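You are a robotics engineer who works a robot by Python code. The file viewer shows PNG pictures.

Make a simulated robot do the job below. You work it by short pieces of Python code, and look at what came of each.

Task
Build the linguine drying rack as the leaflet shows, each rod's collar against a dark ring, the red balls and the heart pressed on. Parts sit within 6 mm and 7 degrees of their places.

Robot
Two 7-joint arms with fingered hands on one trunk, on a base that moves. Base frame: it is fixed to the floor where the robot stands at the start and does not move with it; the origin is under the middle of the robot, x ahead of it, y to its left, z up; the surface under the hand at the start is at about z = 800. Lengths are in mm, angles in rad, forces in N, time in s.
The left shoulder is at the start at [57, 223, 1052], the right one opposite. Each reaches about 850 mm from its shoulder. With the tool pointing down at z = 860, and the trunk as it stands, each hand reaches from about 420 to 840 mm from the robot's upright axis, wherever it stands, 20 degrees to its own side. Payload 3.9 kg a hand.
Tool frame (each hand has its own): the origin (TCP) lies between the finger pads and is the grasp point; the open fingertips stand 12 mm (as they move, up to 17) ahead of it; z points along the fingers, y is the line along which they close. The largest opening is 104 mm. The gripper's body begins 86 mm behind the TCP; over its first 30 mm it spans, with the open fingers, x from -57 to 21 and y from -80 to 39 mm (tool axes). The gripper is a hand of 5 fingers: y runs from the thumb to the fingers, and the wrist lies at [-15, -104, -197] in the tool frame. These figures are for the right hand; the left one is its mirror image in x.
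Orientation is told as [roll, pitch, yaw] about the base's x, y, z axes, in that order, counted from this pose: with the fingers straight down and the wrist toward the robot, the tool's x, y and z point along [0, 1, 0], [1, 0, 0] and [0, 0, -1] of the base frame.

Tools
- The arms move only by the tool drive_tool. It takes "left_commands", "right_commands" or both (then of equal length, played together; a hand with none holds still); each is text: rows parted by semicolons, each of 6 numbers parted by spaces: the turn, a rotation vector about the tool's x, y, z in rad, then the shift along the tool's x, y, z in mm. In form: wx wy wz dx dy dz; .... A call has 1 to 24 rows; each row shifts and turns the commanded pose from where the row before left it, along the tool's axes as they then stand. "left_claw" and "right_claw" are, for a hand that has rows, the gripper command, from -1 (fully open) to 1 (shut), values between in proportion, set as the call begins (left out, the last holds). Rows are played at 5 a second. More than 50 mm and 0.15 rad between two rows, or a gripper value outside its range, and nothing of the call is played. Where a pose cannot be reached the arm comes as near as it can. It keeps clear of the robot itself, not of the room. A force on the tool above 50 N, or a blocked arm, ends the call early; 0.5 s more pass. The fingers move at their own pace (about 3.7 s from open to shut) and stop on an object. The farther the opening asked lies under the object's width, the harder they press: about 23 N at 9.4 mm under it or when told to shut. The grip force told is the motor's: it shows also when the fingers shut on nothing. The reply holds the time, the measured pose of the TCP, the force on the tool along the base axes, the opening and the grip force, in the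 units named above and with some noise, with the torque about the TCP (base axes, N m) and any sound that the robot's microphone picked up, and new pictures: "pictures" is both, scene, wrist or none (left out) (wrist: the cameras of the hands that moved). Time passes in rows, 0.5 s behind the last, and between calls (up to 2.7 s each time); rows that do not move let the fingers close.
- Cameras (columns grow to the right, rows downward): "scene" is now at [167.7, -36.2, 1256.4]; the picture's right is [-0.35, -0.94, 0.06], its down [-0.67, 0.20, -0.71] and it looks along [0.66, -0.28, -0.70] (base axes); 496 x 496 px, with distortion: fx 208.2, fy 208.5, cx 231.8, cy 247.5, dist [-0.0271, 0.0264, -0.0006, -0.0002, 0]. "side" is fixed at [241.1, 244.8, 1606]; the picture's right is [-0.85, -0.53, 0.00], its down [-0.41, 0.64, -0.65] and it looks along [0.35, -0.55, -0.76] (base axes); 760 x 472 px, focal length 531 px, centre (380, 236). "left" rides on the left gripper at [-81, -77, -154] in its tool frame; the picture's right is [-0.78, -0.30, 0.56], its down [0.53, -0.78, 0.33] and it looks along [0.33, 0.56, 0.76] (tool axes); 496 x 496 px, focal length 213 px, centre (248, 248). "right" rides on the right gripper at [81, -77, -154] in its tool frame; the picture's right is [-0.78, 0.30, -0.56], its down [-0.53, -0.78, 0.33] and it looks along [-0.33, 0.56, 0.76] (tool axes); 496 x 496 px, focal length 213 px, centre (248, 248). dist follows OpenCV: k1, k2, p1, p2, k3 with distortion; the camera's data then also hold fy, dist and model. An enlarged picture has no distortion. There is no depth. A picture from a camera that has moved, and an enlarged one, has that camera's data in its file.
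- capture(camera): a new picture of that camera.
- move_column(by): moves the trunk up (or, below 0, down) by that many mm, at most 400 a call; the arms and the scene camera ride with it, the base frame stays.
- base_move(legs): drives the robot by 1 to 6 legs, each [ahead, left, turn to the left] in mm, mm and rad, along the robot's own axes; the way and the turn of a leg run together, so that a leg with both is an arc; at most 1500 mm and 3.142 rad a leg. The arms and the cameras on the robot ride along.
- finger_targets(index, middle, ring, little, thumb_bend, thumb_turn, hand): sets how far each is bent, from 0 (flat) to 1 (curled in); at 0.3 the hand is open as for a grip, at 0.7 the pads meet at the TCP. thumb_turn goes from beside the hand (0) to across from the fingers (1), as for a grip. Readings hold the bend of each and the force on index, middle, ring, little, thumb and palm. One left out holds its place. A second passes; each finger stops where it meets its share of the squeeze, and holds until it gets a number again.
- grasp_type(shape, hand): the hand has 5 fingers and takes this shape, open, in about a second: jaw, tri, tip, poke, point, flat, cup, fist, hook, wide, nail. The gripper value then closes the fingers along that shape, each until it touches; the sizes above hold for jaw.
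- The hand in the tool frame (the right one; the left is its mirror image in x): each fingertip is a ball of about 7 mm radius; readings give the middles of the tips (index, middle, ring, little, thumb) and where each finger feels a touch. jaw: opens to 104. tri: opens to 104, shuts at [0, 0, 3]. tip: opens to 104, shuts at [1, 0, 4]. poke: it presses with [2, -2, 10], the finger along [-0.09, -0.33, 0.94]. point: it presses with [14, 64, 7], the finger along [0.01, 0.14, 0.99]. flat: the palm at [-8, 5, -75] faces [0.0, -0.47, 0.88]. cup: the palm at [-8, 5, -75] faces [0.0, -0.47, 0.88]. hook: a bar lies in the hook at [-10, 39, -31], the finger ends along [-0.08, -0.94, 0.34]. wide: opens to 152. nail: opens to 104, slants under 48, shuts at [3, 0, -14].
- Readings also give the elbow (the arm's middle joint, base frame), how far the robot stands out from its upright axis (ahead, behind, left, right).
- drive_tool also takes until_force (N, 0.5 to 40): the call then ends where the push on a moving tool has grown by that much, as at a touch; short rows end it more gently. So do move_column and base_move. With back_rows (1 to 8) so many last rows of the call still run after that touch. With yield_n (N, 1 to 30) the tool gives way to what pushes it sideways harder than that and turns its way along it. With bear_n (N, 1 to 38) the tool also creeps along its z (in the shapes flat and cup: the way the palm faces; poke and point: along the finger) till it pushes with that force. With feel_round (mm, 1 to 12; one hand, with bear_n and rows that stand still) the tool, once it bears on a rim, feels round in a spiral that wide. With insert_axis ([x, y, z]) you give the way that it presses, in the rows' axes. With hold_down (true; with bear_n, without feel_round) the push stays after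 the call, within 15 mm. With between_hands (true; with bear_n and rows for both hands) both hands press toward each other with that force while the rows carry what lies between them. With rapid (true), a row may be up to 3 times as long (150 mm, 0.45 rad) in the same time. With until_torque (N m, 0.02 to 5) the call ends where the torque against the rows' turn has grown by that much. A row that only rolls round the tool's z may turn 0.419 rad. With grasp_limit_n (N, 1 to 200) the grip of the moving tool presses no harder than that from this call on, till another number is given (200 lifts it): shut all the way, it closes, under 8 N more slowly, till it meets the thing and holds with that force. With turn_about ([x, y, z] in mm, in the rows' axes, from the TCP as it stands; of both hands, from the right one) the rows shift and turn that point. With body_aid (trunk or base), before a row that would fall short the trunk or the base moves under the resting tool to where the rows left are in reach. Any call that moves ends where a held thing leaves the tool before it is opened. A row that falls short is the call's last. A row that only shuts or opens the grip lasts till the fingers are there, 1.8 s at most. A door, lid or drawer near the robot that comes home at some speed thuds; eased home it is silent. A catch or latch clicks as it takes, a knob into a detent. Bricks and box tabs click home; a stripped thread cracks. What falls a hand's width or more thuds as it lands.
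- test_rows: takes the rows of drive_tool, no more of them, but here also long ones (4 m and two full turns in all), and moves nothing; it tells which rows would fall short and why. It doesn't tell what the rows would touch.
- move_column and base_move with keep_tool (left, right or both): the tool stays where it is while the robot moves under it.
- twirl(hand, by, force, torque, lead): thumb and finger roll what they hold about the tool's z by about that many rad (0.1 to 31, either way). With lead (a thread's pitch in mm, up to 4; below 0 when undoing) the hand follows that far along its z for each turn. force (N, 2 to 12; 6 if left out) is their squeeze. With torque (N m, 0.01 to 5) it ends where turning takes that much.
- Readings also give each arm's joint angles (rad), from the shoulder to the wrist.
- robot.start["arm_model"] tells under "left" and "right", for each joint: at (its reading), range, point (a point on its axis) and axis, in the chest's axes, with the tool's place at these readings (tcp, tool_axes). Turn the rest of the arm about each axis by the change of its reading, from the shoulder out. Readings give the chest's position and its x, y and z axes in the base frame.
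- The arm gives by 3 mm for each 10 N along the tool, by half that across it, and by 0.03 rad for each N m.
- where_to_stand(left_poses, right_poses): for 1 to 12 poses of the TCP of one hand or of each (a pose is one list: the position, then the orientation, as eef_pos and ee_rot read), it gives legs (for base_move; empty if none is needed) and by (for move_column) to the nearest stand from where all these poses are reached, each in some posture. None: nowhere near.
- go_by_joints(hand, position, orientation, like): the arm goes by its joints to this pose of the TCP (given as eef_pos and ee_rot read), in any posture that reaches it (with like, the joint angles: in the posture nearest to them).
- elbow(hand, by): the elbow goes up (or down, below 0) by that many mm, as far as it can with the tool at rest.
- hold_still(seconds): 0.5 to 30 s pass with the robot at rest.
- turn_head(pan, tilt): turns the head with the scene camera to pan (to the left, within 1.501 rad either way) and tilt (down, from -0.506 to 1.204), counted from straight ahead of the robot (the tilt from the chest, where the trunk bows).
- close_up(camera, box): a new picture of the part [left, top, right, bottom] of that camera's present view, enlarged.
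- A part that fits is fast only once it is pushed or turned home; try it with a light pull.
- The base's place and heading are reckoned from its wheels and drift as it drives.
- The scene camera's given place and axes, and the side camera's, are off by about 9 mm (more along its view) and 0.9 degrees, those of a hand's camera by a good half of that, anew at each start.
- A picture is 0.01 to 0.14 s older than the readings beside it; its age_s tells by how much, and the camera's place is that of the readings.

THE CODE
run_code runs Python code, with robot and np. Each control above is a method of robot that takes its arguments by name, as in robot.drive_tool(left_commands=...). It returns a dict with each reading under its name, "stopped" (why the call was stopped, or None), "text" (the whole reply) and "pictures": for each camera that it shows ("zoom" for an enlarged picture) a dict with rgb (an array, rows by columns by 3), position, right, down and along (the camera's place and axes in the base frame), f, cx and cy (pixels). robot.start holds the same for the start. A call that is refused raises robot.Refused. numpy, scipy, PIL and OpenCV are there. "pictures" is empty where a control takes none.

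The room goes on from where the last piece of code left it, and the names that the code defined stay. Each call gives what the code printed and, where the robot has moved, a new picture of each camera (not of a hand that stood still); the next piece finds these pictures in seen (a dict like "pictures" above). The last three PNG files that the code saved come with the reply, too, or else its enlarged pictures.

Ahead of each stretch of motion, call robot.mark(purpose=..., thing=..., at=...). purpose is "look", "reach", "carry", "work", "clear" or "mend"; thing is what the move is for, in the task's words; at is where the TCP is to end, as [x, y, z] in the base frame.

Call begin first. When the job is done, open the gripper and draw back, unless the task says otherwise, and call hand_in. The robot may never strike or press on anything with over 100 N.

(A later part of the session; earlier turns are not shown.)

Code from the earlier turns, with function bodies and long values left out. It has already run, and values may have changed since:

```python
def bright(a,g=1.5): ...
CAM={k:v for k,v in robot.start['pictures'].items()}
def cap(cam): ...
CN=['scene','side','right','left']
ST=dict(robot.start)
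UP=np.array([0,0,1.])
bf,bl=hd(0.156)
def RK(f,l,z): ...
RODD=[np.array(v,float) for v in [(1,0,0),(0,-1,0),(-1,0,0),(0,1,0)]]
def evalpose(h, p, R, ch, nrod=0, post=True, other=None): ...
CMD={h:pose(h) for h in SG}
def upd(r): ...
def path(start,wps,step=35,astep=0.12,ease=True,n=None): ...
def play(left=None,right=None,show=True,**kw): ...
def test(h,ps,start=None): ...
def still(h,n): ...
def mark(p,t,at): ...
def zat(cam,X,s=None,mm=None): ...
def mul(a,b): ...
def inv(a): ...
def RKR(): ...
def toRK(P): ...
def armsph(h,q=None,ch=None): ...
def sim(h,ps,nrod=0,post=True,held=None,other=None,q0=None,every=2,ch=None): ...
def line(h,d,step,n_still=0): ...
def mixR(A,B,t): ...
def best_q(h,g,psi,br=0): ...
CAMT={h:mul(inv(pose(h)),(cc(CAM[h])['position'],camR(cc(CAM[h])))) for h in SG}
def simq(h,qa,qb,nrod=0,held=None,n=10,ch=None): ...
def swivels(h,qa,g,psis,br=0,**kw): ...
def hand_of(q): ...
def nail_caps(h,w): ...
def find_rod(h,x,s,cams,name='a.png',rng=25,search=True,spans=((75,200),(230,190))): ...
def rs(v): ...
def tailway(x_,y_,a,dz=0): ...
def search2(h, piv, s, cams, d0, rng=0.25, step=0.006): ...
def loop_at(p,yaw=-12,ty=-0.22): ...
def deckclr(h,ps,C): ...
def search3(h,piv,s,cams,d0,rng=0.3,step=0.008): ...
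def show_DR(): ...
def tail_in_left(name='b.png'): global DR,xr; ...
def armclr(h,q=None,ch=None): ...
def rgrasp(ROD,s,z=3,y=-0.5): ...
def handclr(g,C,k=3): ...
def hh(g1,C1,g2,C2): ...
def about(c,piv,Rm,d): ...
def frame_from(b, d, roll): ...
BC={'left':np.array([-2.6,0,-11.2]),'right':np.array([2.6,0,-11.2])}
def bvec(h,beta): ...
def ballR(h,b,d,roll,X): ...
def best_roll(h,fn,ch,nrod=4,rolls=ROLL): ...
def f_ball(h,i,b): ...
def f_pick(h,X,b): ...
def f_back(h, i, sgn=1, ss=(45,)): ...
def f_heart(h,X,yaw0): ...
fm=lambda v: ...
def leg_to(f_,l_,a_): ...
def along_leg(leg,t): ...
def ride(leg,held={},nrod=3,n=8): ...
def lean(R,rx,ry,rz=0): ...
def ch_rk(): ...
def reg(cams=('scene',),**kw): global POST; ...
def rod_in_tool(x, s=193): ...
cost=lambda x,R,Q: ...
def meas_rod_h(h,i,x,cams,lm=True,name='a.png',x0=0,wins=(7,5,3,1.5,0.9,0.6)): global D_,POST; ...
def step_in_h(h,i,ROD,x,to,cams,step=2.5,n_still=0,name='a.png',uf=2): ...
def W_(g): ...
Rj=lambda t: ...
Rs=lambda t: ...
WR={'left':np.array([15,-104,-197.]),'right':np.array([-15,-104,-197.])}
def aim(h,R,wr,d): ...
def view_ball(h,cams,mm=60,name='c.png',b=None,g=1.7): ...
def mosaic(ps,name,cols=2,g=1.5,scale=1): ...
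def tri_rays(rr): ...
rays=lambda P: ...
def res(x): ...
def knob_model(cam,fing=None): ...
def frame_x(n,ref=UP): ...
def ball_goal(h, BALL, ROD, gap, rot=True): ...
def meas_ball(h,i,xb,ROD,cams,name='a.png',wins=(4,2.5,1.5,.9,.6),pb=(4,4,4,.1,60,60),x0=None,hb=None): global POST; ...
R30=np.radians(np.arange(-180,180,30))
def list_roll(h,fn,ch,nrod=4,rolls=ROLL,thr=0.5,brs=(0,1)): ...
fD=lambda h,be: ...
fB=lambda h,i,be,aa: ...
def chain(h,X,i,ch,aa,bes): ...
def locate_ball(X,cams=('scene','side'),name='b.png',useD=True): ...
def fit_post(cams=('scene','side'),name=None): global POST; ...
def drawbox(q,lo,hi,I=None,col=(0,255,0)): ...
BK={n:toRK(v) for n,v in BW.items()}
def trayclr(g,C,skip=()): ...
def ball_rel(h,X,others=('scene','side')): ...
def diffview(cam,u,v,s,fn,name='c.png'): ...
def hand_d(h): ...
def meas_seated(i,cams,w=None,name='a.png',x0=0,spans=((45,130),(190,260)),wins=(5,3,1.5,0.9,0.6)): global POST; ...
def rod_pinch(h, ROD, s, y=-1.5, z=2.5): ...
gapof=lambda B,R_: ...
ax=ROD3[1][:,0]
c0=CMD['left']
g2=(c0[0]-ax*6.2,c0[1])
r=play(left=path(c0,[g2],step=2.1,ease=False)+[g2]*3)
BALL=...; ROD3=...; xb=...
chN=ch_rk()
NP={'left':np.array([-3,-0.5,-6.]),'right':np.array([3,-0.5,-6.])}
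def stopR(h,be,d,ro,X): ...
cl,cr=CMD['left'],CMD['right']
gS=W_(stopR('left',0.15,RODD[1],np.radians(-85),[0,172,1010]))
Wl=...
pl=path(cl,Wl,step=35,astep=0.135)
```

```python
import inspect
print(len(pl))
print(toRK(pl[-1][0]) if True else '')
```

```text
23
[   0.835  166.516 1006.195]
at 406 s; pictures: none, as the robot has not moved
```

```python
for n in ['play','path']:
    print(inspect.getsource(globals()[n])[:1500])
for c_ in CN: cap(c_)
mosaic([CAM[c_]['rgb'] for c_ in CN],'a.png',cols=2,g=1)
sim('left',pl,nrod=4)
print(toRK(CMD['left'][0]),toRK(CMD['right'][0]), (RKR().T@CMD['left'][1]).round(2), (RKR().T@CMD['right'][1]).round(2))
```

```text
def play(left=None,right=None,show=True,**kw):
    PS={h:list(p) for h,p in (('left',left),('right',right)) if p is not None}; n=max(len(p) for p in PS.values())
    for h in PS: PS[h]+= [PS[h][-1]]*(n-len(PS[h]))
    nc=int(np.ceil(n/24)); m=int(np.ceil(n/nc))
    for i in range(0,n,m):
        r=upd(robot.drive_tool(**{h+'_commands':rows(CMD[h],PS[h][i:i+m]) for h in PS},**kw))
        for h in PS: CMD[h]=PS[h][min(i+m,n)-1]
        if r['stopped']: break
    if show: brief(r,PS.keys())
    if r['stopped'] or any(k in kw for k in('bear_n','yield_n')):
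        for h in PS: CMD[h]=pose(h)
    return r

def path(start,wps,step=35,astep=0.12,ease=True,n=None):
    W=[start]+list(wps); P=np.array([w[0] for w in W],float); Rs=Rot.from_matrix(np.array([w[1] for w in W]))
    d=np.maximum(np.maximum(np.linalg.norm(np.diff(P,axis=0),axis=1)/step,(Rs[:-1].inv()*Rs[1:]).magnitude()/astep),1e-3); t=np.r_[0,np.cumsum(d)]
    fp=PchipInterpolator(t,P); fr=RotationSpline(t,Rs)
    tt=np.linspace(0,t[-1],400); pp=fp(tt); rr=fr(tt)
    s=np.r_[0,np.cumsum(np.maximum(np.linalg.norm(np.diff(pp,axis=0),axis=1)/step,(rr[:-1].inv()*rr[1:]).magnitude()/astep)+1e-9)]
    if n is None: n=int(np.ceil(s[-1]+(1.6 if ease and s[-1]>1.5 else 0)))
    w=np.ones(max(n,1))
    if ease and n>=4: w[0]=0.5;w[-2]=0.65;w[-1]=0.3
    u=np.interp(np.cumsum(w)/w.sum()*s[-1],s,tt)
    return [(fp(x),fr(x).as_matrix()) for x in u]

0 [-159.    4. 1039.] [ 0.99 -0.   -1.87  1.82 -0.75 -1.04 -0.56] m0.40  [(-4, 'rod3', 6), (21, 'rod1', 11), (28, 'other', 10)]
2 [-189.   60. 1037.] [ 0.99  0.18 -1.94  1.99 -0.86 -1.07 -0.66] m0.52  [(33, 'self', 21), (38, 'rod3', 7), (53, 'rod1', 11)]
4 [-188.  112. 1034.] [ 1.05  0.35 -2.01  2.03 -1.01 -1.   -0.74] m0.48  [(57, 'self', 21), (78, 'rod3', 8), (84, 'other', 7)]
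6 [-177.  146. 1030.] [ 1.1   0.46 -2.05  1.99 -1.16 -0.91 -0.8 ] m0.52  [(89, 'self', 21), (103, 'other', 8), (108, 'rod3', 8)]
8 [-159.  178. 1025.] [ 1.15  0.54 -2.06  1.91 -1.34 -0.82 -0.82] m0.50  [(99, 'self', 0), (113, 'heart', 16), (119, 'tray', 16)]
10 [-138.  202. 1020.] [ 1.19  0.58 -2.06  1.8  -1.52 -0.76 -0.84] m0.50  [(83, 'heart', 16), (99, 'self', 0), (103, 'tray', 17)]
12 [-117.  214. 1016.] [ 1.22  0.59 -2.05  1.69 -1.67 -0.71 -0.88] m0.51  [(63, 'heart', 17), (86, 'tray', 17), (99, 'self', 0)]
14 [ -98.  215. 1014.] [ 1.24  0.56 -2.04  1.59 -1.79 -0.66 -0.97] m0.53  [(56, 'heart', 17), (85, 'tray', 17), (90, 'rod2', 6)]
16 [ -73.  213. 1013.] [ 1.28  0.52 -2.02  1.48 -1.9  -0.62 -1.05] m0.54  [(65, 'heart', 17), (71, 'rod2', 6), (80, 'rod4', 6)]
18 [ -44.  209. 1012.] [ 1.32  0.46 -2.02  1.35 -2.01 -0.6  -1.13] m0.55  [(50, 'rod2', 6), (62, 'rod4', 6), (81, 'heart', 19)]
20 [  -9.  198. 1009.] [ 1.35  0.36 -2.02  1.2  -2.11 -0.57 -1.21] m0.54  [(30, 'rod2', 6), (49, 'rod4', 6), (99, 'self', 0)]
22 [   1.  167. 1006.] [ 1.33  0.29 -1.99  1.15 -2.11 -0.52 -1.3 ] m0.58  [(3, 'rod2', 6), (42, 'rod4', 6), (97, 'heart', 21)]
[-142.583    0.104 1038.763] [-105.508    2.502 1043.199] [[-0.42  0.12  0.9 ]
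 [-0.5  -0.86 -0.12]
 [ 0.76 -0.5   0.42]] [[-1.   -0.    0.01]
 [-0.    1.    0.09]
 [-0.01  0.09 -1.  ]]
at 406 s; pictures: a.png
```

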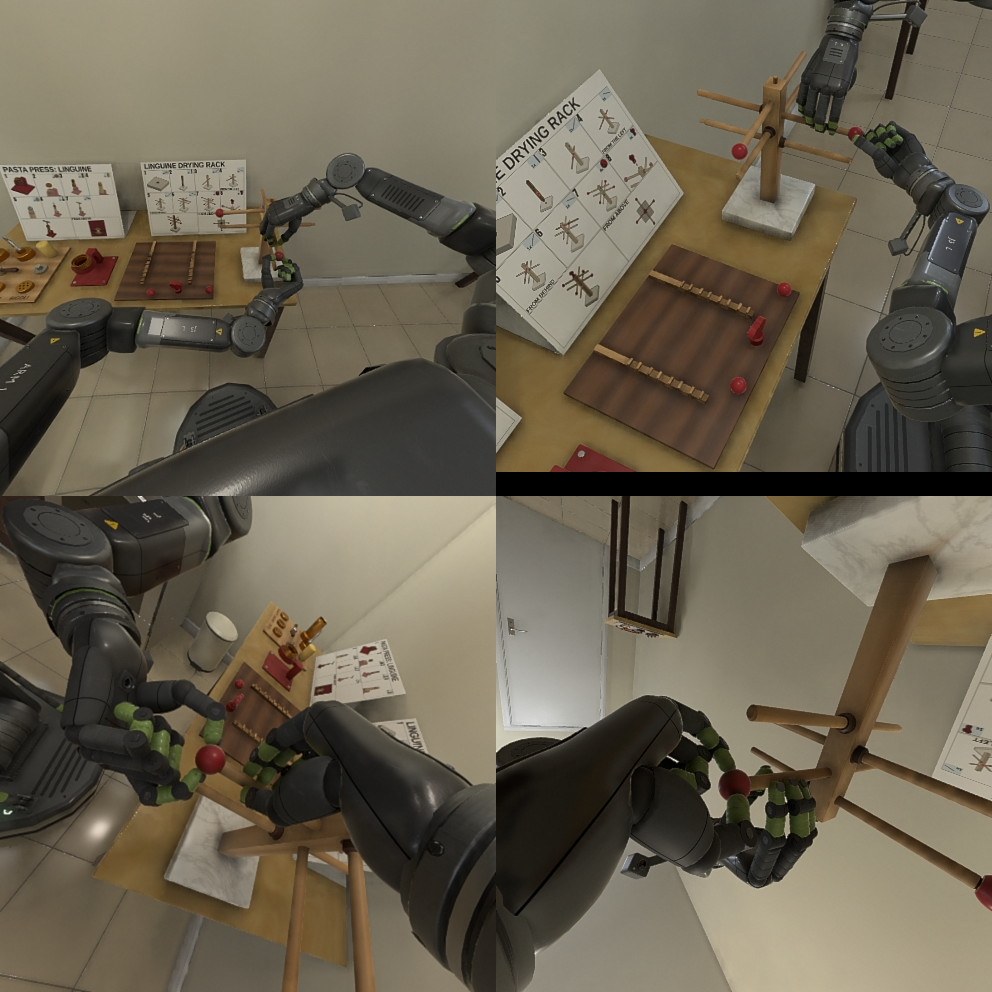

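```python
mark('clear','red ball',pl[1][0])
r=play(left=still('left',3),right=line('right',-ax*1.5,0.75,1),left_claw=0.25)
print(r.get('heard'))
for c_ in CN: cap(c_)
X=RK(-150,0,1040)
mosaic([bright(zat(c_,X,mm=130)['rgb'],1.3) for c_ in CN],'a.png',cols=2,g=1)
```

```text
t 407.9 stopped: None {'right_touch': [[6.3, 4.0, 5.3], [-10.5, 3.4, 4.4], [-26.4, 3.5, 3.1], None, [1.9, -7.4, 3.4]], "left joints allow a turn about the tool's z of": [1.047, -1.745], "right joints allow a turn about the tool's z of": [3.142, -2.618]}
  left pos [ 471.4 -469.9 1040.2] rpy [ 2.074  0.514 -1.277] err [0.9 1.9 1.4] [-0.004 -0.003 -0.001] F [0.7, 0.5, 0.8] T [-0.04, 0.01, -0.01] w 40.4 gf 0.1 ff [0.0, 0.0, 0.0, 0.1, 0.0, 0.0]
    q [1.012, -0.014, -1.869, 1.777, -0.742, -1.019, -0.527] elbow [221.8, -99.5, 1073.5] chest [17.0, -408.7, 1248.7]
  right pos [ 507.5 -464.  1041.4] rpy [-0.006 -0.091  1.732] err [ 2.2 -0.1 -1.8] [0.003 0.001 0.003] F [2.8, 0.6, 0.6] T [0.01, -0.07, 0.07] w 6.5 gf 12.3 ff [6.7, 1.7, 3.4, 0.1, 10.8, 0.0]
    q [0.988, 1.206, -0.92, 1.901, 1.901, -1.166, -0.773] elbow [365.6, -824.0, 1185.8] chest [17.0, -408.7, 1248.7]
None
at 408 s; pictures: scene, left, side, a.png
```

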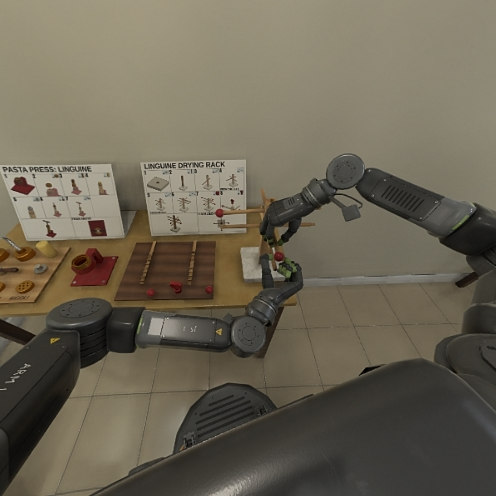

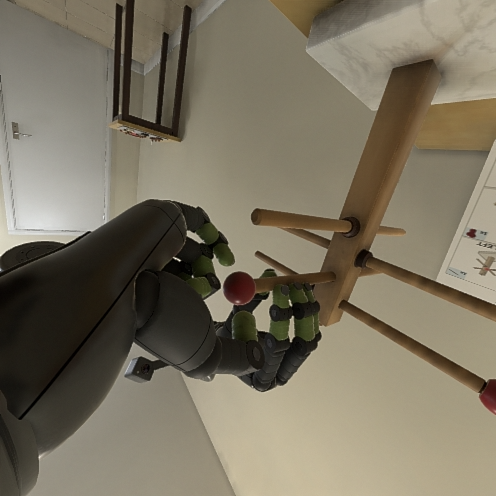

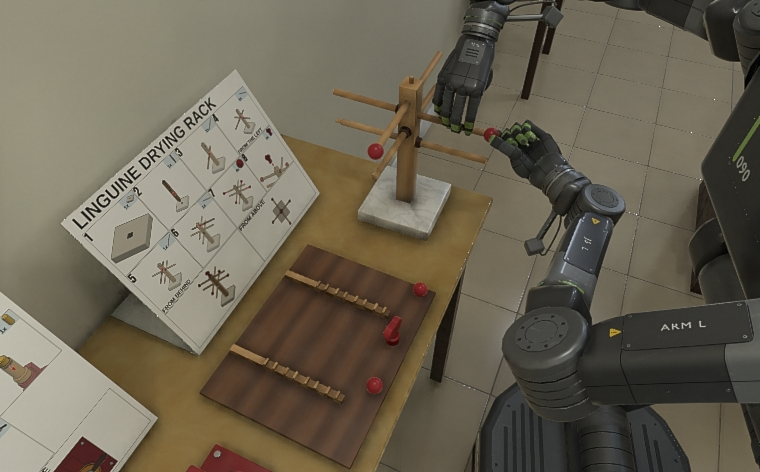

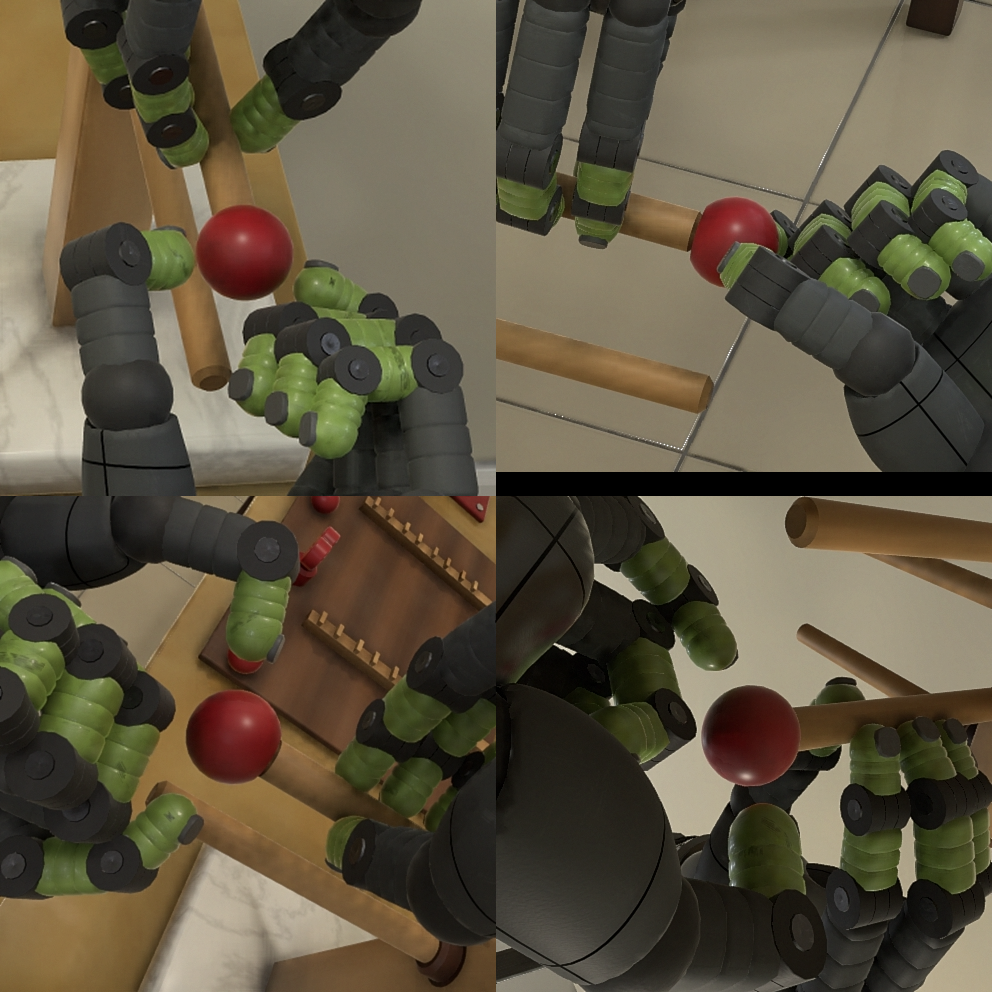

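```python
BK.pop('b1',None)
qS=np.array([1.33,0.29,-1.99,1.15,-2.11,-0.52,-1.3])
OL=armsph('left',qS); OLr=np.c_[toRK(OL[:,:3]),OL[:,3]]
print(OLr.round(0))
chr_=ch_rk()
for be in (0.2,0.4,0.6):
  for ro in np.radians(np.arange(-90,91,15)):
    g=ballR('right',bvec('right',be),-UP,ro,BK['b4'])
    s0,Q=evalpose('right',*g,chr_,4); s1,_=evalpose('right',*g,chr_,4,other=OLr)
    if s0.max()>0: 
        k=np.unravel_index(s1.argmax(),s1.shape)
        print(be,round(np.degrees(ro)),'free %.2f with left %.2f'%(s0.max(),s1.max()),Q[k].round(1),'wr',(g[0]+g[1]@WR['right']).round(0),'cam',(g[0]+g[1]@CAMT['right'][0]).round(0))
```

```text
[[-503.  412. 1219.   55.]
 [-405.  465. 1190.   52.]
 [-322.  510. 1164.   58.]
 [-268.  474. 1125.   45.]
 [-214.  438. 1086.   40.]
 [-159.  402. 1048.   40.]
 [  12.  165. 1008.    8.]
 [  13.  168.  991.    8.]
 [  16.  173.  976.    8.]
 [  18.  188.  963.    8.]
 [ -13.  166. 1000.    9.]
 [  31.  198. 1017.   13.]
 [  33.  201.  994.   14.]
 [  31.  214.  966.   13.]
 [ -35.  204. 1004.   13.]
 [ -51.  243. 1009.   18.]
 [   9.  253. 1016.   24.]
 [  12.  259.  980.   24.]
 [ -41.  283. 1014.   28.]
 [ -33.  288.  985.   28.]
 [ -72.  324. 1005.   40.]
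 [-105.  366. 1009.   54.]
 [ -92.  316. 1102.   27.]
 [-100.  326. 1053.   14.]]
0.2 -90 free 0.62 with left 0.62 [ 0.3  0.  -0.2  1.6  0.6 -1.4 -1.1] wr [-127.   94. 1004.] cam [-219.  115.  944.]
0.2 -75 free 0.98 with left 0.98 [ 0.2  0.1 -0.4  1.7  0.4 -1.2 -0.7] wr [-153.  103. 1004.] cam [-237.  146.  944.]
0.2 -60 free 1.40 with left 1.40 [ 0.2  0.2 -0.5  1.7  0.3 -1.2 -0.3] wr [-176.  118. 1004.] cam [-246.  182.  944.]
0.2 -45 free 1.53 with left 1.53 [ 0.3  0.2 -0.7  1.7  0.1 -1.2  0.1] wr [-194.  138. 1004.] cam [-245.  218.  944.]
0.2 -30 free 1.53 with left 1.53 [ 0.3  0.2 -0.7  1.7 -0.1 -1.3  0.4] wr [-207.  163. 1004.] cam [-235.  253.  944.]
0.2 -15 free 1.53 with left 1.53 [ 0.4  0.2 -0.9  1.7 -0.2 -1.5  0.8] wr [-212.  190. 1004.] cam [-216.  284.  944.]
0.2 0 free 1.53 with left 0.94 [ 0.4  0.1 -0.8  1.6 -0.3 -1.6  1. ] wr [-211.  217. 1004.] cam [-190.  310.  944.]
0.2 15 free 1.53 with left 0.20 [ 0.4 -0.1 -0.7  1.5 -0.5 -1.7  1. ] wr [-202.  243. 1004.] cam [-158.  327.  944.]
0.2 30 free 1.53 with left -0.30 [ 0.4 -0.2 -0.6  1.4 -0.6 -1.8  1.2] wr [-187.  266. 1004.] cam [-123.  336.  944.]
0.2 45 free 1.53 with left -0.30 [ 0.4 -0.3 -0.5  1.2 -0.7 -1.9  1.4] wr [-166.  285. 1004.] cam [-87. 336. 944.]
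0.2 60 free 1.53 with left -0.74 [ 0.5 -0.5 -0.1  1.1 -1.  -1.8  1.5] wr [-142.  297. 1004.] cam [-52. 326. 944.]
0.2 75 free 1.49 with left -1.15 [ 0.6 -0.6  0.   0.9 -1.1 -1.9  1.7] wr [-115.  303. 1004.] cam [-20. 307. 944.]
0.2 90 free 1.33 with left -1.65 [ 0.7 -0.5  0.1  0.8 -1.  -2.   2. ] wr [ -87.  301. 1004.] cam [  5. 281. 944.]
0.4 -90 free 0.87 with left 0.87 [ 0.2  0.1 -0.4  1.7  0.5 -1.2 -1.1] wr [-163.   94.  997.] cam [-242.  115.  920.]
0.4 -75 free 1.44 with left 1.44 [ 0.2  0.2 -0.5  1.8  0.3 -1.1 -0.6] wr [-188.  112.  997.] cam [-259.  152.  920.]
0.4 -60 free 1.44 with left 1.44 [ 0.3  0.2 -0.7  1.8  0.  -1.1 -0.2] wr [-208.  136.  997.] cam [-265.  193.  920.]
0.4 -45 free 1.44 with left 1.44 [ 0.3  0.2 -0.8  1.7 -0.2 -1.3  0.2] wr [-220.  164.  997.] cam [-261.  234.  920.]
0.4 -30 free 1.44 with left 1.44 [ 0.4  0.2 -0.9  1.7 -0.2 -1.4  0.5] wr [-225.  194.  997.] cam [-246.  273.  920.]
0.4 -15 free 1.44 with left 1.44 [ 0.5  0.1 -1.   1.6 -0.3 -1.6  0.7] wr [-222.  225.  997.] cam [-222.  306.  920.]
0.4 0 free 1.44 with left 1.06 [ 0.5  0.  -1.   1.5 -0.3 -1.8  0.9] wr [-211.  254.  997.] cam [-190.  332.  920.]
0.4 15 free 1.44 with left 0.40 [ 0.5 -0.1 -0.8  1.3 -0.5 -1.8  1. ] wr [-193.  279.  997.] cam [-152.  349.  920.]
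0.4 30 free 1.26 with left -0.35 [ 0.5 -0.3 -0.5  1.1 -0.7 -1.9  1.1] wr [-169.  298.  997.] cam [-112.  356.  920.]
0.4 45 free 1.29 with left -1.02 [ 0.5 -0.6 -0.   1.  -1.2 -1.8  1.2] wr [-141.  310.  997.] cam [-71. 352. 920.]
0.4 60 free 1.17 with left -1.39 [ 0.7 -0.6  0.1  0.8 -1.1 -1.9  1.4] wr [-110.  315.  997.] cam [-32. 337. 920.]
0.4 75 free 0.93 with left -1.94 [ 0.8 -0.5  0.2  0.6 -1.  -2.   1.7] wr [-80. 312. 997.] cam [  2. 313. 920.]
0.6 -90 free 1.11 with left 1.11 [ 0.1  0.1 -0.4  1.8  0.4 -1.  -1.1] wr [-197.   94.  982.] cam [-259.  115.  891.]
0.6 -75 free 1.36 with left 1.36 [ 0.2  0.2 -0.6  1.8  0.  -1.  -0.6] wr [-221.  121.  982.] cam [-276.  157.  891.]
0.6 -60 free 1.31 with left 1.31 [ 0.2  0.2 -0.7  1.8 -0.2 -1.1 -0.2] wr [-237.  153.  982.] cam [-280.  202.  891.]
0.6 -45 free 1.27 with left 1.27 [ 0.3  0.2 -0.9  1.7 -0.4 -1.3  0.2] wr [-244.  188.  982.] cam [-273.  246.  891.]
0.6 -30 free 1.18 with left 1.18 [ 0.4  0.1 -1.   1.6 -0.4 -1.5  0.5] wr [-242.  224.  982.] cam [-255.  288.  891.]
0.6 -15 free 1.15 with left 1.15 [ 0.6  0.1 -1.1  1.5 -0.3 -1.7  0.7] wr [-231.  258.  982.] cam [-227.  323.  891.]
0.6 0 free 1.18 with left 0.65 [ 0.6 -0.1 -1.   1.3 -0.4 -1.8  0.9] wr [-211.  288.  982.] cam [-190.  350.  891.]
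0.6 15 free 1.11 with left -0.21 [ 0.5 -0.3 -0.7  1.1 -0.8 -1.8  0.9] wr [-184.  312.  982.] cam [-148.  366.  891.]
0.6 30 free 0.97 with left -1.05 [ 0.5 -0.6 -0.1  0.9 -1.3 -1.7  0.9] wr [-152.  328.  982.] cam [-103.  371.  891.]
0.6 45 free 0.74 with left -1.63 [ 0.7 -0.6  0.1  0.6 -1.2 -1.8  1.2] wr [-117.  335.  982.] cam [-58. 364. 891.]
at 408 s; pictures: none, as the robot has not moved
```

```python
Lh=np.array([0,1.,0]); Fh=np.array([1.,0,0])
XC=np.array([0,-152-10-16,1010.])
for ro in np.radians(np.arange(0,181,15)):
    g=ballR('right',bvec('right',0.4),Lh,ro,XC)
    s0,Q=evalpose('right',*g,chr_,4,other=OLr)
    k=np.unravel_index(s0.argmax(),s0.shape)
    print(round(np.degrees(ro)),'%.2f'%s0.max(),k[0],Q[k].round(1),'wr',(g[0]+g[1]@WR['right']).round(0),'cam',(g[0]+g[1]@CAMT['right'][0]).round(0),'y',g[1][:,1].round(2))
c0=CMD['right']
gP=W_(ballR('right',bvec('right',0.4),-UP,np.radians(-55),BK['b4'])); gH=(gP[0]+UP*28,gP[1])
Wr=[(c0[0]+UP*35,c0[1]),(RK(-150,25,1105),mixR(c0[1],gH[1],0.2)),(RK(-205,110,1060),mixR(c0[1],gH[1],0.6)),(RK(-165,180,930),mixR(c0[1],gH[1],0.95)),gH]
pr=path(c0,Wr); print(len(pr)); qH=sim('right',pr,nrod=4,other=OL,every=1)
```

```text
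0 0.86 0 [ 0.5  0.6  0.4  0.5  2.4 -1.8 -1.8] wr [ -56. -356.  906.] cam [-135. -279.  927.] y [0. 0. 1.]
15 2.28 1 [ 0.3  0.6  0.4  0.8 -0.7  1.6  1.6] wr [ -81. -356.  925.] cam [-152. -279.  965.] y [0.26 0.   0.97]
30 2.28 0 [ 0.3  0.4  0.8  1.   1.9 -1.5 -1.1] wr [-100. -356.  948.] cam [-158. -279. 1005.] y [0.5  0.   0.87]
45 2.28 0 [ 0.4  0.3  0.9  1.2  1.7 -1.5 -0.7] wr [-113. -356.  976.] cam [-154. -279. 1047.] y [0.71 0.   0.71]
60 2.28 0 [ 0.4  0.3  0.9  1.3  1.5 -1.5 -0.4] wr [-118. -356. 1007.] cam [-139. -279. 1085.] y [0.87 0.   0.5 ]
75 2.28 0 [ 0.3  0.4  0.8  1.4  1.4 -1.5 -0.1] wr [-114. -356. 1037.] cam [-115. -279. 1119.] y [0.97 0.   0.26]
90 2.28 0 [ 0.3  0.5  0.7  1.4  1.4 -1.5  0.1] wr [-104. -356. 1066.] cam [ -83. -279. 1145.] y [1. 0. 0.]
105 2.28 0 [ 0.3  0.7  0.5  1.4  1.5 -1.5  0.4] wr [ -85. -356. 1091.] cam [ -45. -279. 1162.] y [ 0.97  0.   -0.26]
120 2.28 0 [ 0.3  0.8  0.3  1.3  1.6 -1.5  0.6] wr [ -62. -356. 1110.] cam [  -5. -279. 1168.] y [ 0.87  0.   -0.5 ]
135 2.28 0 [ 0.4  1.  -0.   1.2  1.8 -1.5  0.8] wr [ -34. -356. 1123.] cam [  37. -279. 1164.] y [ 0.71  0.   -0.71]
150 2.28 0 [ 0.7  1.1 -0.6  1.   2.  -1.5  0.9] wr [  -3. -356. 1128.] cam [  75. -279. 1149.] y [ 0.5   0.   -0.87]
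165 2.01 1 [ 1.4  1.1 -1.8  0.8 -0.6  1.6 -2.3] wr [  27. -356. 1124.] cam [ 109. -279. 1125.] y [ 0.26  0.   -0.97]
180 -0.09 0 [ 1.2  0.8 -0.9  0.3  1.9 -2.   1. ] wr [  56. -356. 1114.] cam [ 135. -279. 1093.] y [ 0.  0. -1.]
16
0 [-107.    2. 1060.] [ 1.02  1.21 -0.9   1.9   1.92 -1.21 -0.75] m0.61  [(1, 'rod3', 10), (35, 'post', 13), (49, 'rod4', 9)]
1 [-114.    6. 1090.] [ 1.08  1.22 -0.88  1.95  1.91 -1.24 -0.65] m0.56  [(29, 'rod3', 10), (46, 'post', 13), (64, 'rod4', 9)]
2 [-141.   19. 1103.] [ 1.12  1.25 -0.88  2.12  1.81 -1.19 -0.44] m0.40  [(43, 'rod3', 10), (76, 'post', 9), (94, 'rod4', 9)]
3 [-166.   39. 1102.] [ 1.15  1.24 -0.9   2.28  1.63 -1.16 -0.17] m0.23  [(48, 'rod3', 10), (99, 'self', 0), (103, 'post', 9)]
4 [-186.   63. 1092.] [ 1.17  1.17 -0.95  2.4   1.42 -1.2   0.08] m0.11  [(59, 'rod3', 10), (99, 'self', 0), (109, 'rod1', 10)]
5 [-200.   89. 1077.] [ 1.17  1.05 -1.02  2.47  1.22 -1.28  0.3 ] m0.04  [(77, 'rod3', 10), (80, 'self', 22), (115, 'rod1', 10)]
6 [-204.  114. 1056.] [ 1.14  0.89 -1.09  2.47  1.01 -1.41  0.45] m0.04 FAIL [(78, 'self', 22), (96, 'rod3', 14), (121, 'rod1', 10)]
7 [-198.  134. 1031.] [ 1.11  0.79 -1.19  2.47  0.79 -1.48  0.56] m0.04  [(78, 'self', 22), (105, 'rod3', 14), (124, 'rod1', 10)]
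8 [-190.  150. 1003.] [ 1.07  0.71 -1.28  2.41  0.63 -1.51  0.61] m0.10  [(88, 'self', 22), (105, 'other', 13), (115, 'rod3', 4)]
9 [-181.  164.  974.] [ 1.03  0.65 -1.35  2.34  0.5  -1.51  0.64] m0.18  [(85, 'other', 13), (91, 'rod3', 4), (99, 'self', 0)]
10 [-171.  175.  945.] [ 0.99  0.6  -1.4   2.25  0.4  -1.49  0.66] m0.26  [(70, 'other', 13), (71, 'rod3', 4), (99, 'self', 0)]
11 [-158.  184.  915.] [ 0.95  0.57 -1.44  2.15  0.32 -1.44  0.68] m0.36  [(55, 'rod3', 4), (65, 'other', 13), (72, 'tray', 6)]
12 [-141.  190.  888.] [ 0.93  0.55 -1.46  2.05  0.27 -1.36  0.67] m0.46  [(40, 'rod3', 4), (40, 'tray', 6), (58, 'heart', 11)]
13 [-122.  193.  861.] [ 0.91  0.53 -1.47  1.94  0.25 -1.27  0.66] m0.58  [(12, 'tray', 6), (27, 'rod3', 4), (36, 'heart', 11)]
14 [-108.  194.  845.] [ 0.89  0.52 -1.47  1.86  0.23 -1.21  0.65] m0.65  [(-4, 'tray', 6), (19, 'rod3', 4), (30, 'heart', 11)]
15 [-101.  194.  837.] [ 0.89  0.52 -1.47  1.83  0.23 -1.18  0.64] m0.68  [(-11, 'tray', 6), (16, 'rod3', 4), (23, 'table', 6)]
at 408 s; pictures: none, as the robot has not moved
```

```python
for ro in (-55,-40):
  gP=W_(ballR('right',bvec('right',0.4),-UP,np.radians(ro),BK['b4']))
  gH=(gP[0]+UP*80+RKR()@np.array([-20,0,0]),gP[1])
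  for end in ((-150,70,1115),(-165,120,1105),(-160,170,1090)):
    Wr=[(c0[0]+UP*40,c0[1]),(RK(-125,15,1108),mixR(c0[1],gH[1],0.05)),(RK(*end),mixR(c0[1],gH[1],0.15))]
    pr=path(c0,Wr); print('roll',ro,end,len(pr)); q1=sim('right',pr,nrod=4,other=OL,every=30)
    keepq=ST['left_joint angles']; ST['left_joint angles']=list(qS)
    try: swivels('right',q1,gH,range(-60,61,20),nrod=4)
    finally: ST['left_joint angles']=keepq
```

```text
roll -55 (-150, 70, 1115) 6
0 [-107.    2. 1058.] [ 1.02  1.21 -0.9   1.9   1.91 -1.2  -0.75] m0.61  [(0, 'rod3', 10), (35, 'post', 13), (48, 'rod4', 13)]
5 [-150.   70. 1115.] [ 1.2   1.1  -0.92  2.14  1.71 -1.23 -0.25] m0.37  [(74, 'rod3', 10), (99, 'self', 0), (105, 'post', 9)]
-60 [ 0.01 -0.89  0.14  1.99 -0.44 -1.14 -1.32] m-0.49 [(-23, 'other', 12), (41, 'tray', 6), (44, 'rod3', 3)]
-40 [-0.   -0.61 -0.08  1.99 -0.37 -1.26 -1.02] m-0.21 [(-17, 'other', 7), (41, 'tray', 6), (46, 'rod3', 4)]
-20 [ 0.05 -0.34 -0.26  1.99 -0.28 -1.36 -0.73] m0.07 [(-18, 'other', 13), (41, 'rod3', 4), (41, 'tray', 6)]
0 [ 0.15 -0.07 -0.45  1.99 -0.16 -1.42 -0.43] m0.33 [(-9, 'other', 13), (41, 'rod3', 4), (41, 'tray', 6)]
20 [ 0.3   0.17 -0.66  1.99 -0.02 -1.45 -0.12] m0.52 [(3, 'other', 13), (40, 'rod3', 4), (41, 'tray', 6)]
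40 [ 0.5   0.37 -0.92  1.99  0.11 -1.44  0.18] m0.52 [(18, 'other', 13), (37, 'rod3', 5), (41, 'rod2', 13)]
60 [ 0.78  0.5  -1.25  1.99  0.24 -1.38  0.48] m0.52 [(30, 'other', 13), (33, 'rod3', 4), (41, 'rod2', 13)]
roll -55 (-165, 120, 1105) 8
0 [-107.    2. 1058.] [ 1.02  1.21 -0.9   1.9   1.91 -1.2  -0.75] m0.61  [(0, 'rod3', 10), (35, 'post', 13), (48, 'rod4', 13)]
7 [-165.  120. 1105.] [ 1.23  0.95 -0.98  2.17  1.57 -1.22 -0.09] m0.34  [(99, 'self', 0), (106, 'rod3', 10), (116, 'rod4', 9)]
-60 [ 0.01 -0.89  0.14  1.99 -0.44 -1.14 -1.32] m-0.49 [(-24, 'other', 12), (39, 'rod3', 3), (41, 'tray', 6)]
-40 [-0.   -0.61 -0.08  1.99 -0.37 -1.26 -1.02] m-0.21 [(-27, 'other', 11), (41, 'tray', 6), (46, 'rod3', 3)]
-20 [ 0.05 -0.34 -0.26  1.99 -0.28 -1.36 -0.73] m0.07 [(-18, 'other', 9), (41, 'tray', 6), (48, 'rod3', 4)]
0 [ 0.15 -0.07 -0.45  1.99 -0.16 -1.42 -0.43] m0.33 [(-11, 'other', 13), (41, 'tray', 6), (42, 'rod3', 4)]
20 [ 0.3   0.17 -0.66  1.99 -0.02 -1.45 -0.12] m0.52 [(1, 'other', 13), (41, 'rod3', 4), (41, 'tray', 6)]
40 [ 0.5   0.37 -0.92  1.99  0.11 -1.44  0.18] m0.52 [(11, 'other', 13), (38, 'rod3', 4), (41, 'tray', 6)]
60 [ 0.78  0.5  -1.25  1.99  0.24 -1.38  0.48] m0.52 [(20, 'other', 13), (33, 'rod3', 4), (41, 'tray', 6)]
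roll -55 (-160, 170, 1090) 9
0 [-107.    2. 1059.] [ 1.02  1.21 -0.9   1.9   1.91 -1.2  -0.75] m0.61  [(1, 'rod3', 10), (35, 'post', 13), (49, 'rod4', 13)]
8 [-160.  170. 1090.] [ 1.24  0.79 -1.06  2.11  1.44 -1.21 -0.01] m0.41  [(88, 'other', 12), (99, 'self', 0), (109, 'rod4', 9)]
-60 [ 0.01 -0.89  0.14  1.99 -0.44 -1.14 -1.32] m-0.49 [(-22, 'other', 12), (36, 'rod3', 3), (41, 'tray', 6)]
-40 [-0.   -0.61 -0.08  1.99 -0.37 -1.26 -1.02] m-0.21 [(-30, 'other', 11), (37, 'rod3', 3), (41, 'tray', 6)]
-20 [ 0.05 -0.34 -0.26  1.99 -0.28 -1.36 -0.73] m0.07 [(-20, 'other', 13), (41, 'tray', 6), (42, 'rod3', 3)]
0 [ 0.15 -0.07 -0.45  1.99 -0.16 -1.42 -0.43] m0.33 [(-7, 'other', 13), (41, 'tray', 6), (43, 'rod3', 4)]
20 [ 0.3   0.17 -0.66  1.99 -0.02 -1.45 -0.12] m0.52 [(-4, 'other', 13), (38, 'rod3', 4), (41, 'tray', 6)]
40 [ 0.5   0.37 -0.92  1.99  0.11 -1.44  0.18] m0.52 [(7, 'other', 13), (35, 'rod3', 4), (41, 'tray', 6)]
60 [ 0.78  0.5  -1.25  1.99  0.24 -1.38  0.48] m0.52 [(15, 'other', 13), (32, 'rod3', 4), (41, 'tray', 6)]
roll -40 (-150, 70, 1115) 6
0 [-107.    2. 1058.] [ 1.02  1.21 -0.9   1.9   1.91 -1.2  -0.75] m0.61  [(0, 'rod3', 10), (35, 'post', 13), (48, 'rod4', 13)]
5 [-150.   70. 1115.] [ 1.21  1.1  -0.92  2.16  1.68 -1.23 -0.2 ] m0.36  [(74, 'rod3', 10), (99, 'self', 0), (104, 'post', 9)]
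-60 [-0.05 -0.9   0.03  1.94 -0.69 -1.01 -0.94] m-0.50 [(-18, 'other', 12), (41, 'tray', 6), (44, 'rod3', 3)]
-40 [-0.02 -0.62 -0.16  1.94 -0.63 -1.19 -0.68] m-0.22 [(-22, 'other', 12), (41, 'tray', 6), (44, 'rod3', 4)]
-20 [ 0.05 -0.35 -0.34  1.94 -0.52 -1.36 -0.41] m0.05 [(-18, 'other', 8), (39, 'rod3', 4), (41, 'tray', 6)]
0 [ 0.17 -0.1  -0.53  1.94 -0.38 -1.49 -0.14] m0.30 [(-9, 'other', 9), (37, 'rod3', 4), (41, 'rod4', 13)]
20 [ 0.34  0.12 -0.74  1.94 -0.21 -1.57  0.14] m0.43 [(0, 'other', 13), (35, 'rod2', 9), (35, 'rod3', 4)]
40 [ 0.55  0.3  -1.    1.94 -0.02 -1.61  0.44] m0.40 [(21, 'other', 13), (32, 'rod2', 13), (32, 'rod3', 4)]
60 [ 0.82  0.41 -1.31  1.94  0.17 -1.58  0.74] m0.42 [(29, 'other', 17), (29, 'rod3', 4), (38, 'rod2', 13)]
roll -40 (-165, 120, 1105) 8
0 [-107.    2. 1058.] [ 1.02  1.21 -0.9   1.9   1.91 -1.2  -0.75] m0.61  [(0, 'rod3', 10), (35, 'post', 13), (48, 'rod4', 13)]
7 [-165.  120. 1105.] [ 1.23  0.95 -0.99  2.19  1.54 -1.23 -0.03] m0.33  [(99, 'self', 0), (106, 'rod3', 10), (116, 'rod4', 9)]
-60 [-0.05 -0.9   0.03  1.94 -0.69 -1.01 -0.94] m-0.50 [(-25, 'other', 12), (41, 'rod3', 3), (41, 'tray', 6)]
-40 [-0.02 -0.62 -0.16  1.94 -0.63 -1.19 -0.68] m-0.22 [(-32, 'other', 11), (41, 'tray', 6), (45, 'rod3', 3)]
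-20 [ 0.05 -0.35 -0.34  1.94 -0.52 -1.36 -0.41] m0.05 [(-18, 'other', 13), (41, 'tray', 6), (47, 'rod3', 4)]
0 [ 0.17 -0.1  -0.53  1.94 -0.38 -1.49 -0.14] m0.30 [(-14, 'other', 13), (41, 'rod3', 4), (41, 'tray', 6)]
20 [ 0.34  0.12 -0.74  1.94 -0.21 -1.57  0.14] m0.43 [(0, 'other', 13), (37, 'rod3', 4), (41, 'tray', 6)]
40 [ 0.55  0.3  -1.    1.94 -0.02 -1.61  0.44] m0.40 [(10, 'other', 13), (33, 'rod3', 4), (41, 'tray', 6)]
60 [ 0.82  0.41 -1.31  1.94  0.17 -1.58  0.74] m0.42 [(25, 'other', 13), (31, 'rod3', 4), (41, 'tray', 6)]
roll -40 (-160, 170, 1090) 9
0 [-107.    2. 1059.] [ 1.02  1.21 -0.9   1.9   1.92 -1.2  -0.75] m0.61  [(1, 'rod3', 10), (35, 'post', 13), (49, 'rod4', 13)]
8 [-160.  170. 1090.] [ 1.25  0.79 -1.07  2.12  1.41 -1.22  0.05] m0.40  [(88, 'other', 12), (99, 'self', 0), (108, 'rod4', 9)]
-60 [-0.05 -0.9   0.03  1.94 -0.69 -1.01 -0.94] m-0.50 [(-30, 'other', 12), (36, 'rod3', 3), (41, 'tray', 6)]
-40 [-0.02 -0.62 -0.16  1.94 -0.63 -1.19 -0.68] m-0.22 [(-23, 'other', 8), (36, 'rod3', 3), (41, 'tray', 6)]
-20 [ 0.05 -0.35 -0.34  1.94 -0.52 -1.36 -0.41] m0.05 [(-22, 'other', 12), (40, 'rod3', 3), (41, 'tray', 6)]
0 [ 0.17 -0.1  -0.53  1.94 -0.38 -1.49 -0.14] m0.30 [(-16, 'other', 13), (41, 'tray', 6), (44, 'rod3', 4)]
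20 [ 0.34  0.12 -0.74  1.94 -0.21 -1.57  0.14] m0.43 [(-9, 'other', 13), (37, 'rod3', 4), (41, 'tray', 6)]
40 [ 0.55  0.3  -1.    1.94 -0.02 -1.61  0.44] m0.40 [(7, 'other', 13), (33, 'rod3', 4), (41, 'tray', 6)]
60 [ 0.82  0.41 -1.31  1.94  0.17 -1.58  0.74] m0.42 [(15, 'other', 13), (32, 'rod3', 4), (41, 'tray', 6)]
at 408 s; pictures: none, as the robot has not moved
```

```python
print([ (toRK(w[0]).round(0)) for w in Wl])
cl0=CMD['left']
gW=(RK(-25,285,1015),gS[1])
Wl2=[Wl[0],(RK(-188,90,1036),mixR(cl0[1],gS[1],0.15)),(RK(-140,220,1030),mixR(cl0[1],gS[1],0.55)),gW]
pl=path(cl0,Wl2,step=35); print(len(pl)); qW=sim('left',pl,nrod=4)
OL2=armsph('left',qW)
gP=W_(ballR('right',bvec('right',0.4),-UP,np.radians(-45),BK['b4']))
gH=(gP[0]+UP*70+RKR()@np.array([-15,0,0]),gP[1])
Wr=[(c0[0]+UP*40,c0[1]),(RK(-125,15,1108),mixR(c0[1],gH[1],0.05)),(RK(-165,105,1105),mixR(c0[1],gH[1],0.15))]
pr=path(c0,Wr); q1=sim('right',pr,nrod=4,other=OL2,every=2)
keepq=ST['left_joint angles']; ST['left_joint angles']=list(qW)
try:
    swivels('right',q1,gH,range(0,61,10),nrod=4); qH=best_q('right',gH,30); simq('right',q1,qH,nrod=4); sim('right',path(gH,[gP]),nrod=4,q0=qH)
finally: ST['left_joint angles']=keepq
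print(trayclr((toRK(gH[0]),RKR().T@gH[1]),nail_caps('right',100),skip=()),trayclr((toRK(gP[0]),RKR().T@gP[1]),nail_caps('right',36),skip=('b4',)))
test('left',pl); test('right',pr)
```

```text
[array([-171.,    8., 1039.]), array([-190.,  100., 1035.]), array([-110.,  215., 1015.]), array([ -15.,  205., 1010.]), array([   1.,  167., 1006.])]
25
0 [-159.    4. 1039.] [ 0.99 -0.   -1.87  1.82 -0.75 -1.04 -0.56] m0.40  [(-4, 'rod3', 6), (21, 'rod1', 11), (28, 'other', 10)]
2 [-188.   53. 1037.] [ 1.    0.16 -1.95  1.97 -0.86 -1.07 -0.68] m0.54  [(31, 'rod3', 7), (33, 'self', 21), (48, 'rod1', 11)]
4 [-188.   92. 1036.] [ 1.04  0.29 -2.    2.01 -0.97 -1.02 -0.78] m0.50  [(52, 'self', 21), (61, 'rod3', 8), (72, 'other', 7)]
6 [-182.  122. 1035.] [ 1.09  0.39 -2.04  2.   -1.09 -0.95 -0.86] m0.51  [(77, 'self', 21), (86, 'rod3', 8), (87, 'other', 7)]
8 [-172.  153. 1034.] [ 1.13  0.49 -2.06  1.97 -1.23 -0.87 -0.91] m0.50  [(99, 'self', 0), (106, 'other', 8), (114, 'rod3', 8)]
10 [-160.  183. 1032.] [ 1.18  0.57 -2.07  1.91 -1.39 -0.79 -0.93] m0.50  [(99, 'self', 0), (110, 'heart', 16), (124, 'tray', 16)]
12 [-146.  210. 1031.] [ 1.22  0.64 -2.07  1.84 -1.56 -0.73 -0.93] m0.50  [(95, 'heart', 16), (99, 'self', 0), (112, 'tray', 17)]
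14 [-131.  232. 1029.] [ 1.25  0.67 -2.06  1.76 -1.73 -0.69 -0.94] m0.50  [(78, 'heart', 17), (99, 'self', 0), (101, 'tray', 17)]
16 [-113.  249. 1026.] [ 1.29  0.67 -2.06  1.66 -1.88 -0.66 -0.96] m0.50  [(71, 'heart', 17), (99, 'self', 0), (99, 'tray', 17)]
18 [ -91.  263. 1023.] [ 1.33  0.65 -2.06  1.55 -2.02 -0.66 -0.98] m0.50  [(77, 'heart', 17), (99, 'self', 0), (106, 'tray', 17)]
20 [ -66.  275. 1020.] [ 1.37  0.62 -2.07  1.43 -2.13 -0.66 -1.03] m0.50  [(93, 'heart', 17), (99, 'self', 0), (115, 'tray', 17)]
22 [ -39.  283. 1017.] [ 1.39  0.56 -2.07  1.3  -2.23 -0.67 -1.09] m0.50  [(99, 'self', 0), (116, 'rod4', 6), (118, 'rod2', 6)]
24 [ -25.  285. 1015.] [ 1.41  0.53 -2.07  1.23 -2.27 -0.68 -1.13] m0.49  [(99, 'self', 0), (116, 'rod4', 6), (118, 'rod2', 6)]
0 [-107.    2. 1059.] [ 1.02  1.21 -0.9   1.9   1.91 -1.2  -0.75] m0.61  [(1, 'rod3', 10), (35, 'post', 13), (49, 'rod4', 13)]
2 [-129.   19. 1108.] [ 1.13  1.21 -0.87  2.02  1.88 -1.24 -0.53] m0.49  [(47, 'rod3', 10), (64, 'post', 9), (85, 'rod4', 9)]
4 [-157.   76. 1107.] [ 1.18  1.09 -0.93  2.17  1.68 -1.21 -0.22] m0.34  [(72, 'rod3', 10), (99, 'self', 0), (109, 'rod4', 9)]
6 [-165.  105. 1105.] [ 1.22  1.   -0.97  2.19  1.58 -1.22 -0.09] m0.32  [(94, 'rod3', 10), (99, 'self', 0), (116, 'rod4', 9)]
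0 [ 0.16 -0.09 -0.49  1.93 -0.3  -1.42 -0.23] m0.32 [(27, 'other', 12), (31, 'tray', 6), (38, 'rod3', 4)]
10 [ 0.23  0.03 -0.6   1.93 -0.23 -1.46 -0.09] m0.43 [(31, 'tray', 6), (37, 'rod3', 4), (41, 'other', 12)]
20 [ 0.31  0.14 -0.71  1.93 -0.15 -1.49  0.06] m0.52 [(31, 'tray', 6), (36, 'rod3', 4), (47, 'heart', 11)]
30 [ 0.41  0.24 -0.84  1.93 -0.07 -1.51  0.21] m0.50 [(31, 'tray', 6), (34, 'rod3', 4), (47, 'heart', 11)]
40 [ 0.53  0.33 -0.98  1.93  0.01 -1.51  0.36] m0.50 [(31, 'tray', 6), (32, 'rod3', 4), (44, 'rod2', 13)]
50 [ 0.65  0.39 -1.13  1.93  0.09 -1.5   0.5 ] m0.50 [(30, 'rod3', 4), (31, 'tray', 6), (43, 'rod2', 13)]
60 [ 0.79  0.44 -1.29  1.93  0.17 -1.48  0.65] m0.52 [(27, 'rod3', 4), (31, 'tray', 6), (45, 'rod2', 13)]
0.0 [-165.  105. 1105.] [(94, 'rod3', 10), (99, 'self', 0), (116, 'rod4', 9)]
0.1 [-147.  117. 1079.] [(88, 'rod3', 14), (91, 'rod4', 9), (99, 'self', 0)]
0.2 [-131.  129. 1053.] [(72, 'rod4', 13), (85, 'rod3', 14), (92, 'rod2', 9)]
0.3 [-118.  142. 1028.] [(55, 'rod4', 13), (70, 'rod2', 9), (88, 'rod3', 15)]
0.4 [-108.  154. 1004.] [(50, 'rod4', 13), (54, 'rod2', 9), (88, 'rod3', 5)]
0.5 [-102.  165.  980.] [(48, 'rod2', 9), (55, 'rod4', 17), (62, 'rod3', 4)]
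0.6 [-98. 174. 958.] [(42, 'rod3', 4), (49, 'rod2', 13), (58, 'rod4', 17)]
0.7 [-98. 182. 936.] [(34, 'rod3', 4), (56, 'rod2', 13), (69, 'rod4', 17)]
0.8 [-101.  188.  916.] [(41, 'rod3', 4), (67, 'tray', 6), (68, 'rod2', 13)]
0.9 [-107.  192.  898.] [(48, 'tray', 6), (60, 'heart', 11), (60, 'rod3', 4)]
1.0 [-117.  194.  880.] [(31, 'tray', 6), (47, 'heart', 11), (66, 'table', 6)]
0 [-114.  193.  865.] [ 0.4   0.25 -0.84  1.9  -0.08 -1.45  0.22] m0.55  [(15, 'tray', 6), (38, 'heart', 11), (50, 'table', 6)]
2 [-104.  193.  818.] [ 0.37  0.26 -0.86  1.76 -0.11 -1.3   0.25] m0.66  [(-20, 'tray', 6), (3, 'table', 6), (32, 'heart', 11)]
3 [-102.  193.  809.] [ 0.36  0.26 -0.86  1.74 -0.11 -1.27  0.26] m0.66  [(-15, 'tray', 11), (-4, 'table', 6), (32, 'heart', 16)]
[(40, 'heart'), (62, 'cr2'), (66, 'b4'), (77, 'tray')] [(7, 'tray'), (14, 'cr2'), (14, 'table'), (23, 'heart')]
every row is in reach
every row is in reach
at 408 s; pictures: scene, side
```

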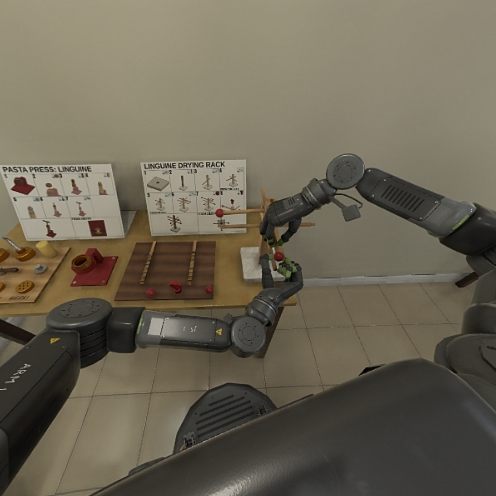

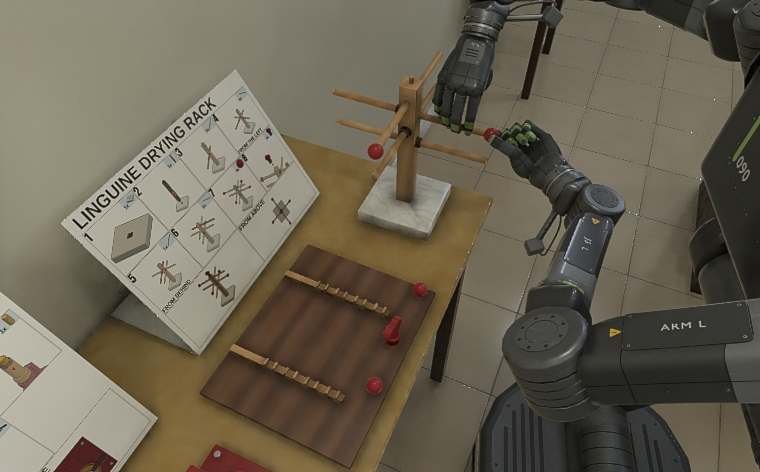

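```python
c0=CMD['right']
gM=(RK(-132,20,1112),mixR(c0[1],gH[1],0.05)); gN=(RK(-170,105,1100),mixR(c0[1],gH[1],0.15))
pr1=[c0]*4+path(c0,[(c0[0]+UP*40,c0[1]),gM],step=18); print(len(pr1))
mark('clear','rod',gM[0])
r=play(left=pl[:len(pr1)],right=pr1,right_claw=0.45)
if not r['stopped']:
    mark('reach','red ball',gP[0])
    r=upd(robot.grasp_type(shape='nail',hand='right'))
    pr2=path(CMD['right'],[gN],n=len(pl)-len(pr1))
    r=play(left=pl[len(pr1):],right=pr2,right_claw=0.3,left_claw=1)
```

```text
11
t 410.6 stopped: None {"left joints allow a turn about the tool's z of": [2.967, -2.967], "right joints allow a turn about the tool's z of": [2.967, -2.793]}
  left pos [ 423.7 -292.9 1033. ] rpy [-2.798  0.8   -0.368] err [-1.4  0.5  0.6] [-0.001 -0.002 -0.001] F [-0.1, -0.2, -0.5] T [0.0, 0.0, 0.01] w 40.4 gf 0.1 ff [0.0, 0.0, 0.0, 0.1, 0.1, 0.0]
    q [1.248, 0.536, -2.162, 1.916, -1.349, -0.869, -0.916] elbow [149.5, 63.2, 1146.9] chest [15.1, -408.3, 1249.5]
  right pos [ 478.3 -448.9 1110.7] rpy [-0.025 -0.081  1.688] err [ 0.4  1.6 -1.3] [ 0.005 -0.001 -0.002] F [-0.2, 0.1, 0.7] T [-0.03, 0.0, 0.0] w 26.7 gf 0.0 ff [0.0, 0.1, 0.1, 0.1, 0.0, 0.0]
    q [1.119, 1.21, -0.86, 2.032, 1.888, -1.246, -0.525] elbow [372.5, -822.2, 1206.5] chest [15.1, -408.3, 1249.5]
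t 415.0 stopped: None {"left joints allow a turn about the tool's z of": [0.873, -1.222], "right joints allow a turn about the tool's z of": [2.618, -3.316]}
  left pos [ 540.9 -173.3 1015.4] rpy [-1.417 -0.089  0.149] err [-1.7 -1.2  0.4] [ 0.004 -0.001 -0.006] F [0.0, 0.6, -0.2] T [-0.01, 0.0, -0.01] w 0.0 gf 3.0 ff [0.0, 0.0, 0.0, 0.1, 0.0, 0.0]
    q [1.473, 0.497, -2.206, 1.241, -2.129, -0.733, -1.197] elbow [173.9, 62.3, 1209.2] chest [15.8, -406.0, 1251.0]
  right pos [ 426.6 -371.6 1098. ] rpy [-0.061 -0.058  1.613] err [-0.6  0.8 -2. ] [ 0.003 -0.001 -0.   ] F [0.1, -0.4, 0.5] T [0.03, 0.01, -0.01] w 37.0 gf 0.0 ff [0.0, 0.0, 0.0, 0.0, 0.1, 0.1]
    q [1.194, 1.016, -0.974, 2.224, 1.559, -1.199, -0.073] elbow [409.1, -773.6, 1195.1] chest [15.8, -406.0, 1251.0]
at 415 s; pictures: scene, right, left, side
```

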